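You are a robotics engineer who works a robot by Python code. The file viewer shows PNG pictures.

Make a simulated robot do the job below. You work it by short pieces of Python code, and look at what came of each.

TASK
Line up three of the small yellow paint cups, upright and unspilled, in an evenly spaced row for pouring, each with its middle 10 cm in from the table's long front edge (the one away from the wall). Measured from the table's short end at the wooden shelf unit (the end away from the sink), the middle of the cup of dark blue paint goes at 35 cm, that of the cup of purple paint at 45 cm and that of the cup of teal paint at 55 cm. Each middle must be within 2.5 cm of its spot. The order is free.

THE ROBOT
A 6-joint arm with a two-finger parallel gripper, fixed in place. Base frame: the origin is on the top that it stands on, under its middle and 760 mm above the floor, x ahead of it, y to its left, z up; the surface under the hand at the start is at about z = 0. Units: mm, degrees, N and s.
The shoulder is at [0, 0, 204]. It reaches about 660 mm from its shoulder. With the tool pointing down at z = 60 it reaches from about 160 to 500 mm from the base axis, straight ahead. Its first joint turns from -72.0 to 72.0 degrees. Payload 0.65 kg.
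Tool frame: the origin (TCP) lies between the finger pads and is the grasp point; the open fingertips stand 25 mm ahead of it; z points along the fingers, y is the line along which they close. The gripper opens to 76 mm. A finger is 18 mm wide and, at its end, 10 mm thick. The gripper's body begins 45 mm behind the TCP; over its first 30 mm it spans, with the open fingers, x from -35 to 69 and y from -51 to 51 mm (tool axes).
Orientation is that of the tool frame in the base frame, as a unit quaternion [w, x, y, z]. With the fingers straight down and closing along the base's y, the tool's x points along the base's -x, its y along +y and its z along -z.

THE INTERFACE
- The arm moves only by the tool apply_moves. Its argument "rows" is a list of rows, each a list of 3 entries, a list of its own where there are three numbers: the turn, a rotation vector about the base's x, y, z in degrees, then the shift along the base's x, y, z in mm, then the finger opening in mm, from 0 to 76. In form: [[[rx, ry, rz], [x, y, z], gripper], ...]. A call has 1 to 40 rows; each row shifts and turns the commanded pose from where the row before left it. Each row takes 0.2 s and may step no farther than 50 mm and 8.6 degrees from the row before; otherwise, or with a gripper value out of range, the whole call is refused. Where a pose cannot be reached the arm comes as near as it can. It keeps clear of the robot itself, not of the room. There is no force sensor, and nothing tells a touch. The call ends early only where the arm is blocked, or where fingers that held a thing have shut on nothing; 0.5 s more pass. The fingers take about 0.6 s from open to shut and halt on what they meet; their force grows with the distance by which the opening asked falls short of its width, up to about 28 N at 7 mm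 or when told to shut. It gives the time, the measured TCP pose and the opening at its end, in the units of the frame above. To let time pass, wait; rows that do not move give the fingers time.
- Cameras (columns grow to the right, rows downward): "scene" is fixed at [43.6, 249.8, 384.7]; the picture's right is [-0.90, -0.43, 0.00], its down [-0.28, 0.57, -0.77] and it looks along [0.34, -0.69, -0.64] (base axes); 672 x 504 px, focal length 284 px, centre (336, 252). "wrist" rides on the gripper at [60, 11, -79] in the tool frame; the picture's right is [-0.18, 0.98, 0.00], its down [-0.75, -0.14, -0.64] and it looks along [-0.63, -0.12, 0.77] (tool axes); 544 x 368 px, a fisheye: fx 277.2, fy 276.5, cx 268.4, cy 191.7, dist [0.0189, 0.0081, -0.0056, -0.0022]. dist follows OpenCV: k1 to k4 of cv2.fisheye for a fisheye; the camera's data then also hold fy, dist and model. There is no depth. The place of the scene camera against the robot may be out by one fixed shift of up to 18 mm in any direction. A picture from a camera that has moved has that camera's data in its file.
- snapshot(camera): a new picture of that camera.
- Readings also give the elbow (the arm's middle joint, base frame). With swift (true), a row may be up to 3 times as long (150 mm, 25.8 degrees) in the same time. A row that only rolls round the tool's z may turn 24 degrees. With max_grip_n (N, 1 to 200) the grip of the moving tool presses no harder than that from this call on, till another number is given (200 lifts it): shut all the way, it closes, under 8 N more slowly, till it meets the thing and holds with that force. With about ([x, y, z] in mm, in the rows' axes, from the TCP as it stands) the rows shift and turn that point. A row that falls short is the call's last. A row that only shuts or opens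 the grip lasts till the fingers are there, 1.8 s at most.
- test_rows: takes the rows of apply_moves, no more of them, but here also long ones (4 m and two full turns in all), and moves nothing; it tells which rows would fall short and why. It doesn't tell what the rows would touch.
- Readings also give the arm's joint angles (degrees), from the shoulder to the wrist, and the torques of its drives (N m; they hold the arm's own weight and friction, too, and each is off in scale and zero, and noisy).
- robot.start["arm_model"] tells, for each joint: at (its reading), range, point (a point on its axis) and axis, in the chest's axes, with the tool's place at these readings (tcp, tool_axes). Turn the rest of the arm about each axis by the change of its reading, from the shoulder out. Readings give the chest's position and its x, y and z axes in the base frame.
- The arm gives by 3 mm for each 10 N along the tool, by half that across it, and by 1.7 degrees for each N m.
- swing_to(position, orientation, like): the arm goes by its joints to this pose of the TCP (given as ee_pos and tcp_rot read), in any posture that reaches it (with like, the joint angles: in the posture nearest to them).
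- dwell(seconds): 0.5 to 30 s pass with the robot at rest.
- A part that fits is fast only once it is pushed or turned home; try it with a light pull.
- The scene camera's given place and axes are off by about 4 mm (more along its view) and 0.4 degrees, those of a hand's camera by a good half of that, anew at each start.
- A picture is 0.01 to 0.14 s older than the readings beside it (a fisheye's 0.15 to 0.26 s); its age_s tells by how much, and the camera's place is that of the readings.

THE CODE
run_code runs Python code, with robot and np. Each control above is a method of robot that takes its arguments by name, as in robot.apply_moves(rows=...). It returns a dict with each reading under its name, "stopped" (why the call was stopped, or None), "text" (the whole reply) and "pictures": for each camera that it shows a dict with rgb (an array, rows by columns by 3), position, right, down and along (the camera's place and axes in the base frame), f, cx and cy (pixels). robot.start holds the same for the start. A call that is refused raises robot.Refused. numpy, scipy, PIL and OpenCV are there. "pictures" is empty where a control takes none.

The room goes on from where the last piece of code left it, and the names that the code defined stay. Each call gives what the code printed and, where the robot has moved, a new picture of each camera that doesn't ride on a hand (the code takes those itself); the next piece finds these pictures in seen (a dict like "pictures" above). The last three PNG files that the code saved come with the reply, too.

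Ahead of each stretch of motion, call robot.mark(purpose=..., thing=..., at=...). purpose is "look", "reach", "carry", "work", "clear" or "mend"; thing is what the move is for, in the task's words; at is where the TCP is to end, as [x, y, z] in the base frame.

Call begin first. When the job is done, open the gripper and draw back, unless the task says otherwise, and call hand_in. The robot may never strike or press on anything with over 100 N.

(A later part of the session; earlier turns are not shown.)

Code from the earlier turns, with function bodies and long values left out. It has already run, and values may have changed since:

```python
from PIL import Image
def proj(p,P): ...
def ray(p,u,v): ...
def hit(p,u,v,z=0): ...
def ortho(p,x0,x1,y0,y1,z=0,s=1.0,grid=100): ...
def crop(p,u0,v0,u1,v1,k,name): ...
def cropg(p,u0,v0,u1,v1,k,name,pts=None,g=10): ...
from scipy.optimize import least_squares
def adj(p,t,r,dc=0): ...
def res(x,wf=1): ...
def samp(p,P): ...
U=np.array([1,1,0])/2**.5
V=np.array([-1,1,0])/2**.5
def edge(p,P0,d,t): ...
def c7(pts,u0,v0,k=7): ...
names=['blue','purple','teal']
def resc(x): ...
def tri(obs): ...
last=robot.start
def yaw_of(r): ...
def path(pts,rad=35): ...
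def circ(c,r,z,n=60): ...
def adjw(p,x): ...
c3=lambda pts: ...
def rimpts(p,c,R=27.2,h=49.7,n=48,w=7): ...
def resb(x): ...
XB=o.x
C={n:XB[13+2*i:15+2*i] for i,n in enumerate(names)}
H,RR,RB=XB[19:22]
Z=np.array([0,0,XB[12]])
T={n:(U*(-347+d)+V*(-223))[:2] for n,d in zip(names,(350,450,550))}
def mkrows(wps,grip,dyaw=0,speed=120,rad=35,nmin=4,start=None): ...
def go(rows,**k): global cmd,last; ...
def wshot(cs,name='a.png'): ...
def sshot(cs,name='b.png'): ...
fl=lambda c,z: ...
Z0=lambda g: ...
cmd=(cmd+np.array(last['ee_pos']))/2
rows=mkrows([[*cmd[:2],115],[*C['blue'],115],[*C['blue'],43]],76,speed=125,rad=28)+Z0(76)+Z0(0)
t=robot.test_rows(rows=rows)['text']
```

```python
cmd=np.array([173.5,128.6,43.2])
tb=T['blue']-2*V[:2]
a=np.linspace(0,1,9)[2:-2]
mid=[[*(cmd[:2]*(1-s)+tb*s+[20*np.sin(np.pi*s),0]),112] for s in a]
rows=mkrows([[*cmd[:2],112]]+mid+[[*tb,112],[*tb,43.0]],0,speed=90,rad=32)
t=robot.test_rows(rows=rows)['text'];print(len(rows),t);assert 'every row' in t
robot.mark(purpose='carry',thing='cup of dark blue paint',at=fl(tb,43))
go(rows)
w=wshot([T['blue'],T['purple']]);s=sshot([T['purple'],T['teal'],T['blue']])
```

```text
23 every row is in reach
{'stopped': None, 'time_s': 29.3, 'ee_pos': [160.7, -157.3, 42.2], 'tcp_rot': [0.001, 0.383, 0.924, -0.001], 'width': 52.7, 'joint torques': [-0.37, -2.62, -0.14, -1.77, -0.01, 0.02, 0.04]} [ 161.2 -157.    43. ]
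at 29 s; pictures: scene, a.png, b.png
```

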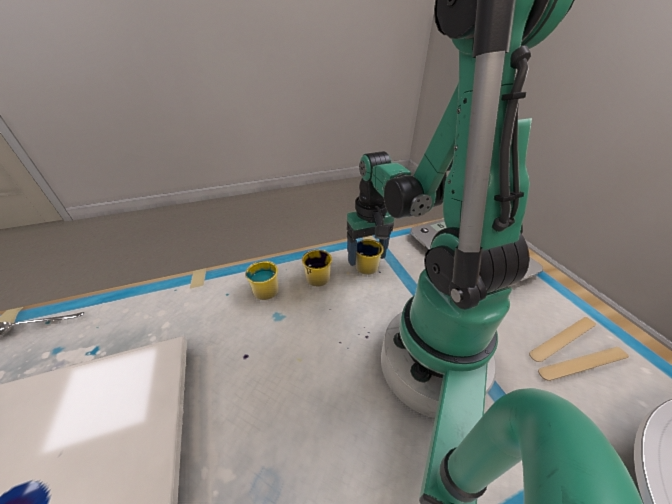

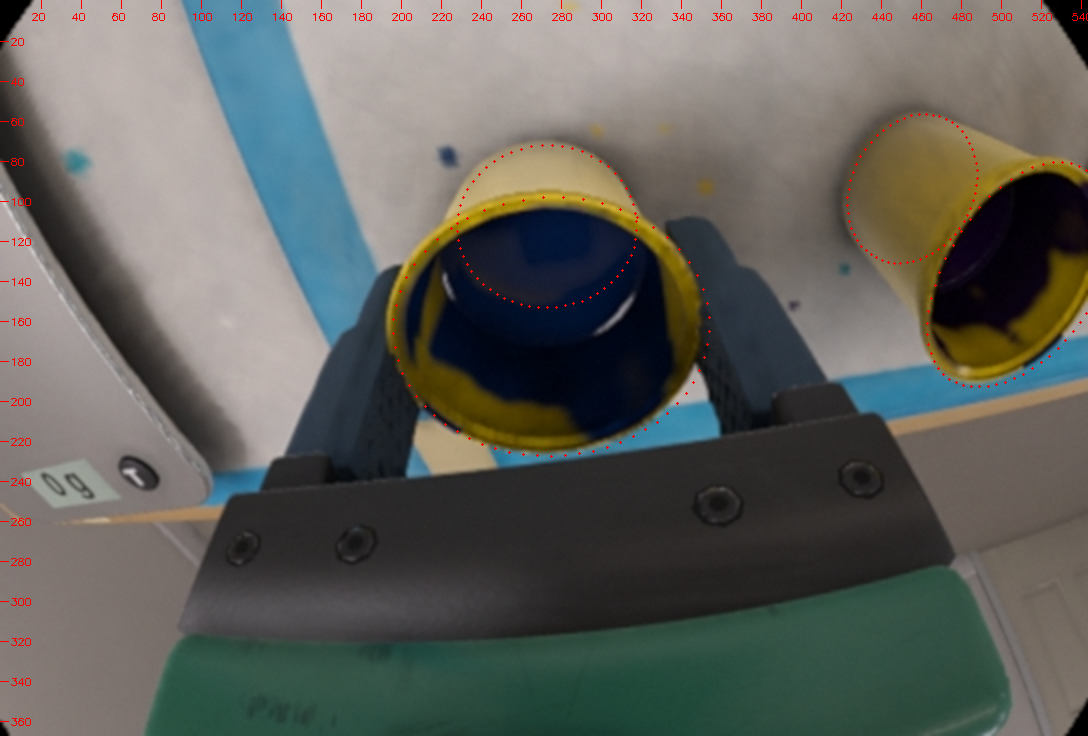

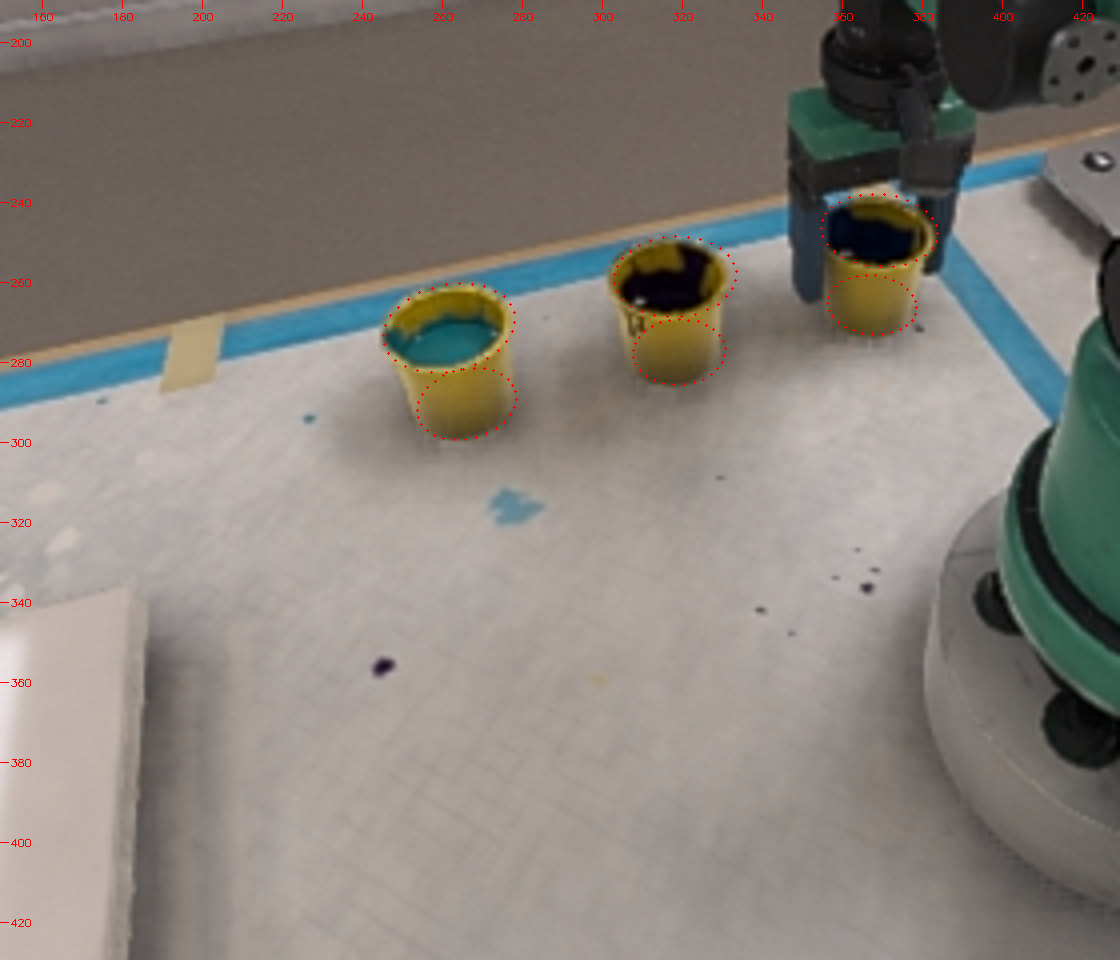

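```python
rows=Z0(76)+mkrows([[*cmd[:2],200]],76,speed=110)
t=robot.test_rows(rows=rows)['text'];print(len(rows),t);assert 'every row' in t
robot.mark(purpose='clear',thing='cup of dark blue paint',at=fl(cmd,200))
go(rows)
w=wshot([T[n] for n in names]);s=sshot([T[n] for n in names])
print('front',[edge(w,U*u+Z,-V,np.arange(295,345,.25)) for u in(-330,-50,50,100)],'end',[edge(w,V*v+Z,-U,np.arange(320,400,.25)) for v in(-315,-300,-280,-250,-200,-150)])
for n in names:
    for p,l in((w,'wrist'),(s,'scene')):
        P=np.array([hit(p,*a,z=H)[:2] for a in rimpts(p,T[n])])
        if len(P)<8: continue
        c=least_squares(lambda c:np.linalg.norm(P-c,axis=1)-RR,T[n],loss='soft_l1').x
        print(n,l,len(P),'from end',round(c@U[:2]+347,1),'from front',round(c@V[:2]+323,1))
Image.fromarray(ortho(w,-200,450,-550,100,z=XB[12],s=1.5)).save('o.png')
```

```text
9 every row is in reach
{'stopped': None, 'time_s': 31.8, 'ee_pos': [161.2, -156.3, 200.4], 'tcp_rot': [0.001, 0.383, 0.924, -0.001], 'width': 75.8, 'joint torques': [0.38, -1.59, -0.06, -3.79, -0.02, -0.03, -0.03]} [ 161.2 -157.   200. ]
front [np.float64(325.5), np.float64(326.0), np.float64(325.5), np.float64(342.0)] end [np.float64(349.75), np.float64(350.0), np.float64(350.25), np.float64(349.75), np.float64(350.0), np.float64(352.25)]
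blue wrist 32 from end 350.4 from front 102.4
blue scene 10 from end 352.2 from front 102.8
purple wrist 31 from end 450.5 from front 101.0
purple scene 27 from end 453.7 from front 102.5
teal wrist 29 from end 549.8 from front 101.4
teal scene 26 from end 551.0 from front 102.0
at 32 s; pictures: scene, a.png, b.png, o.png
```

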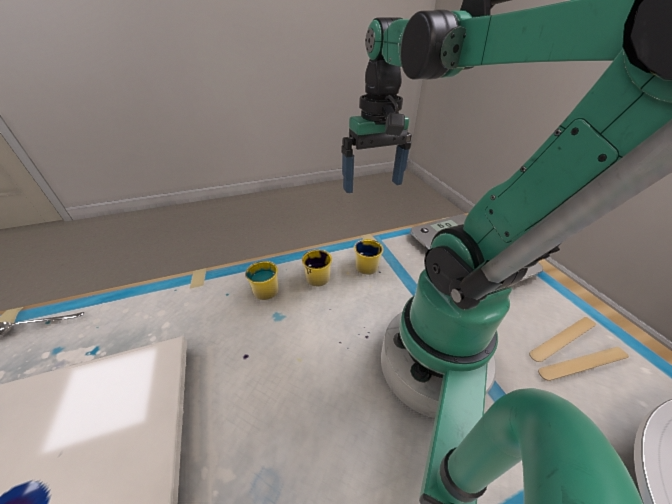

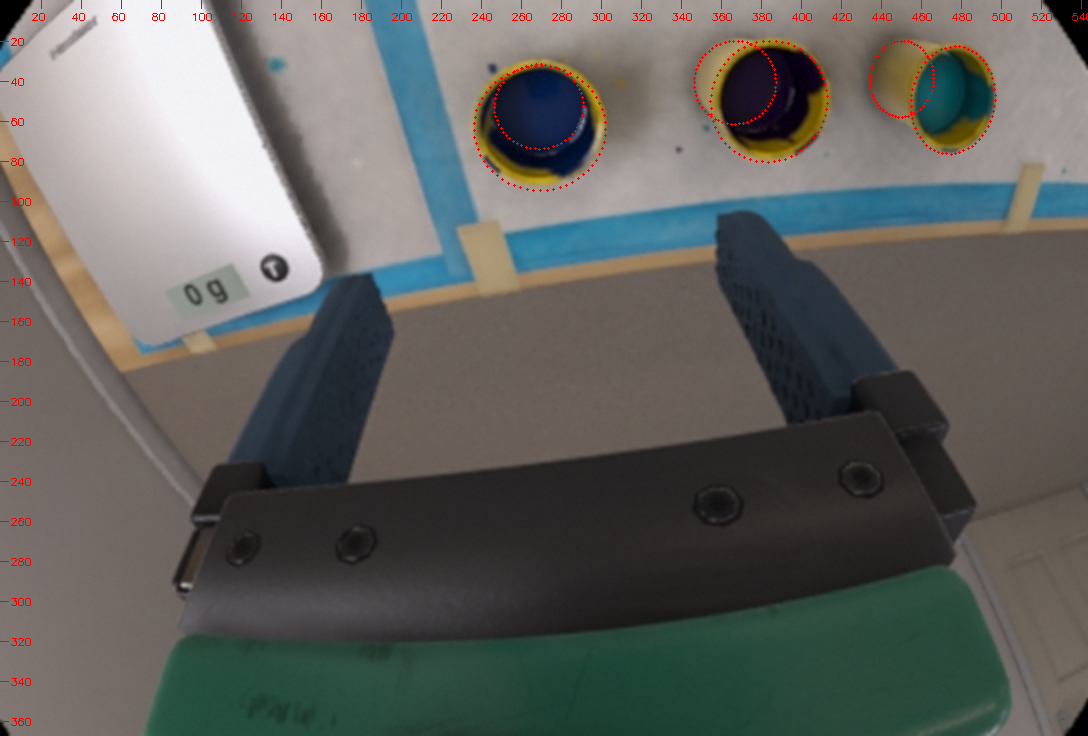

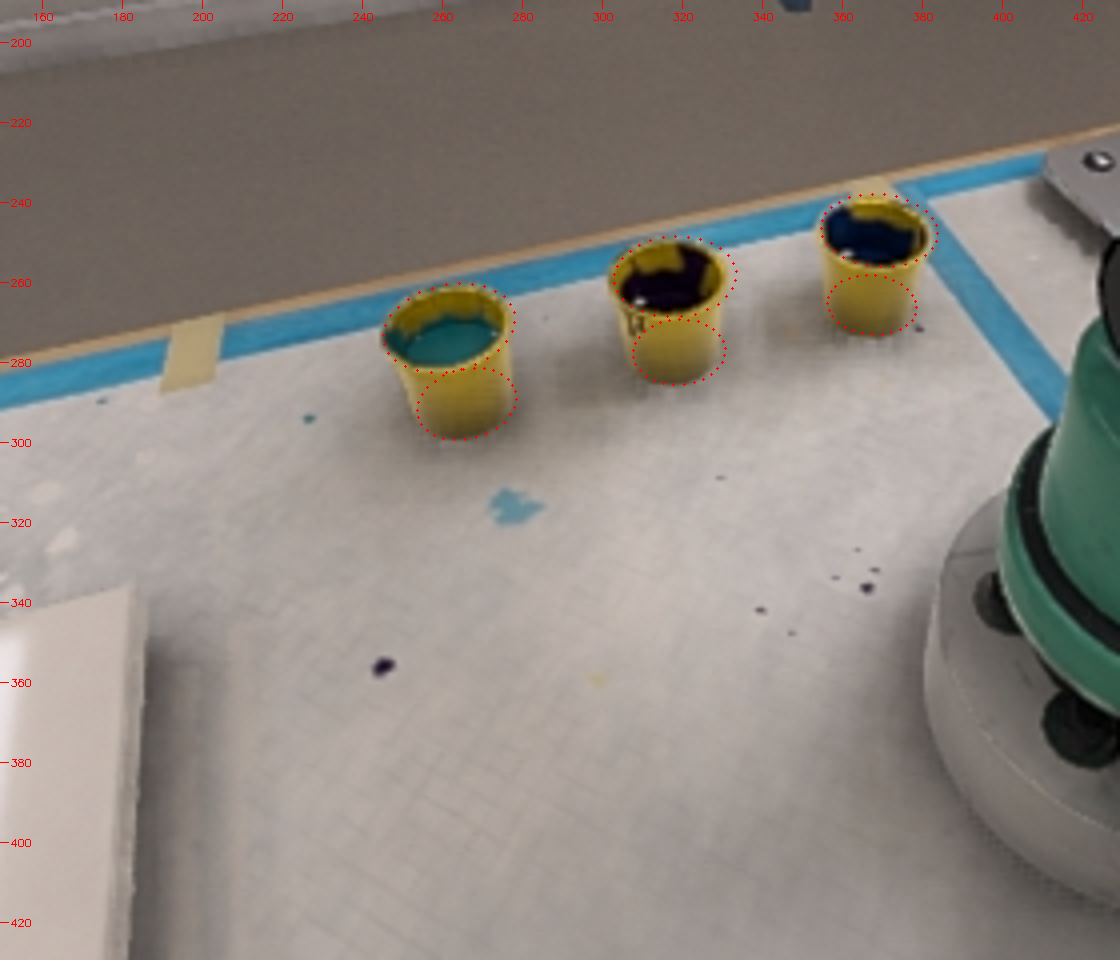

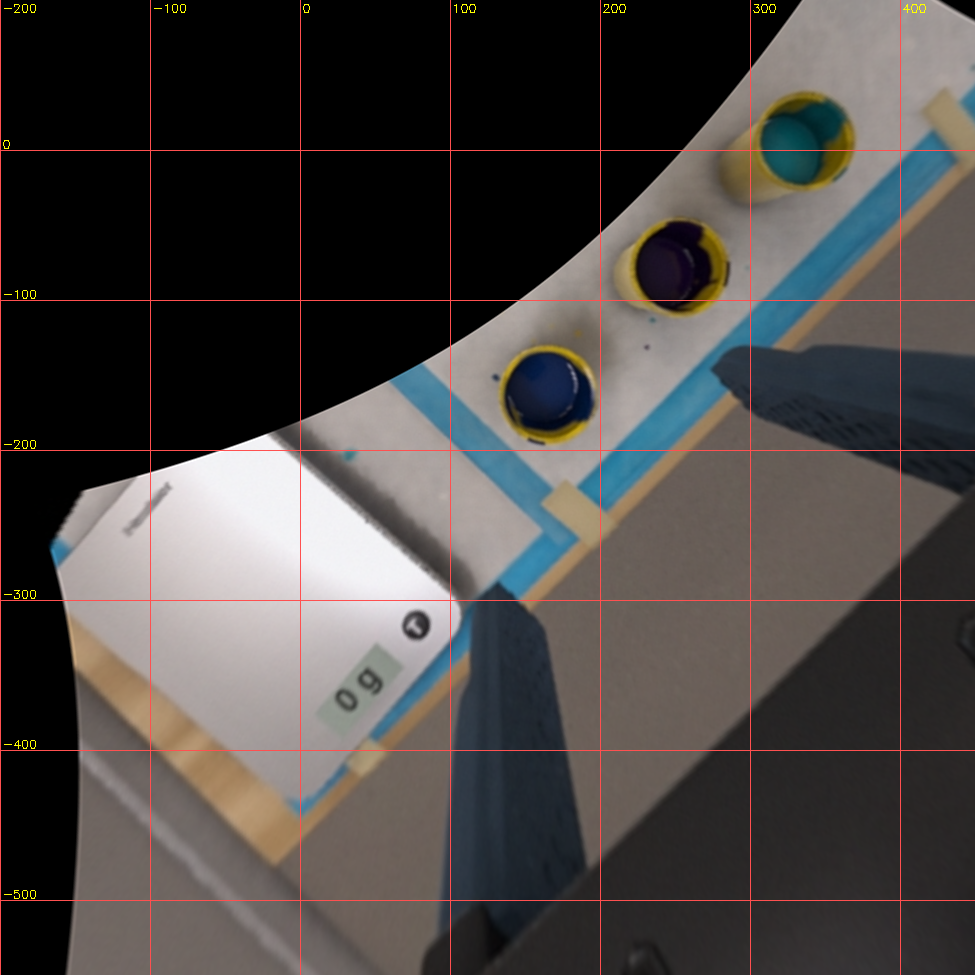

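Request:
hand_in()

```text
Handed in.
```

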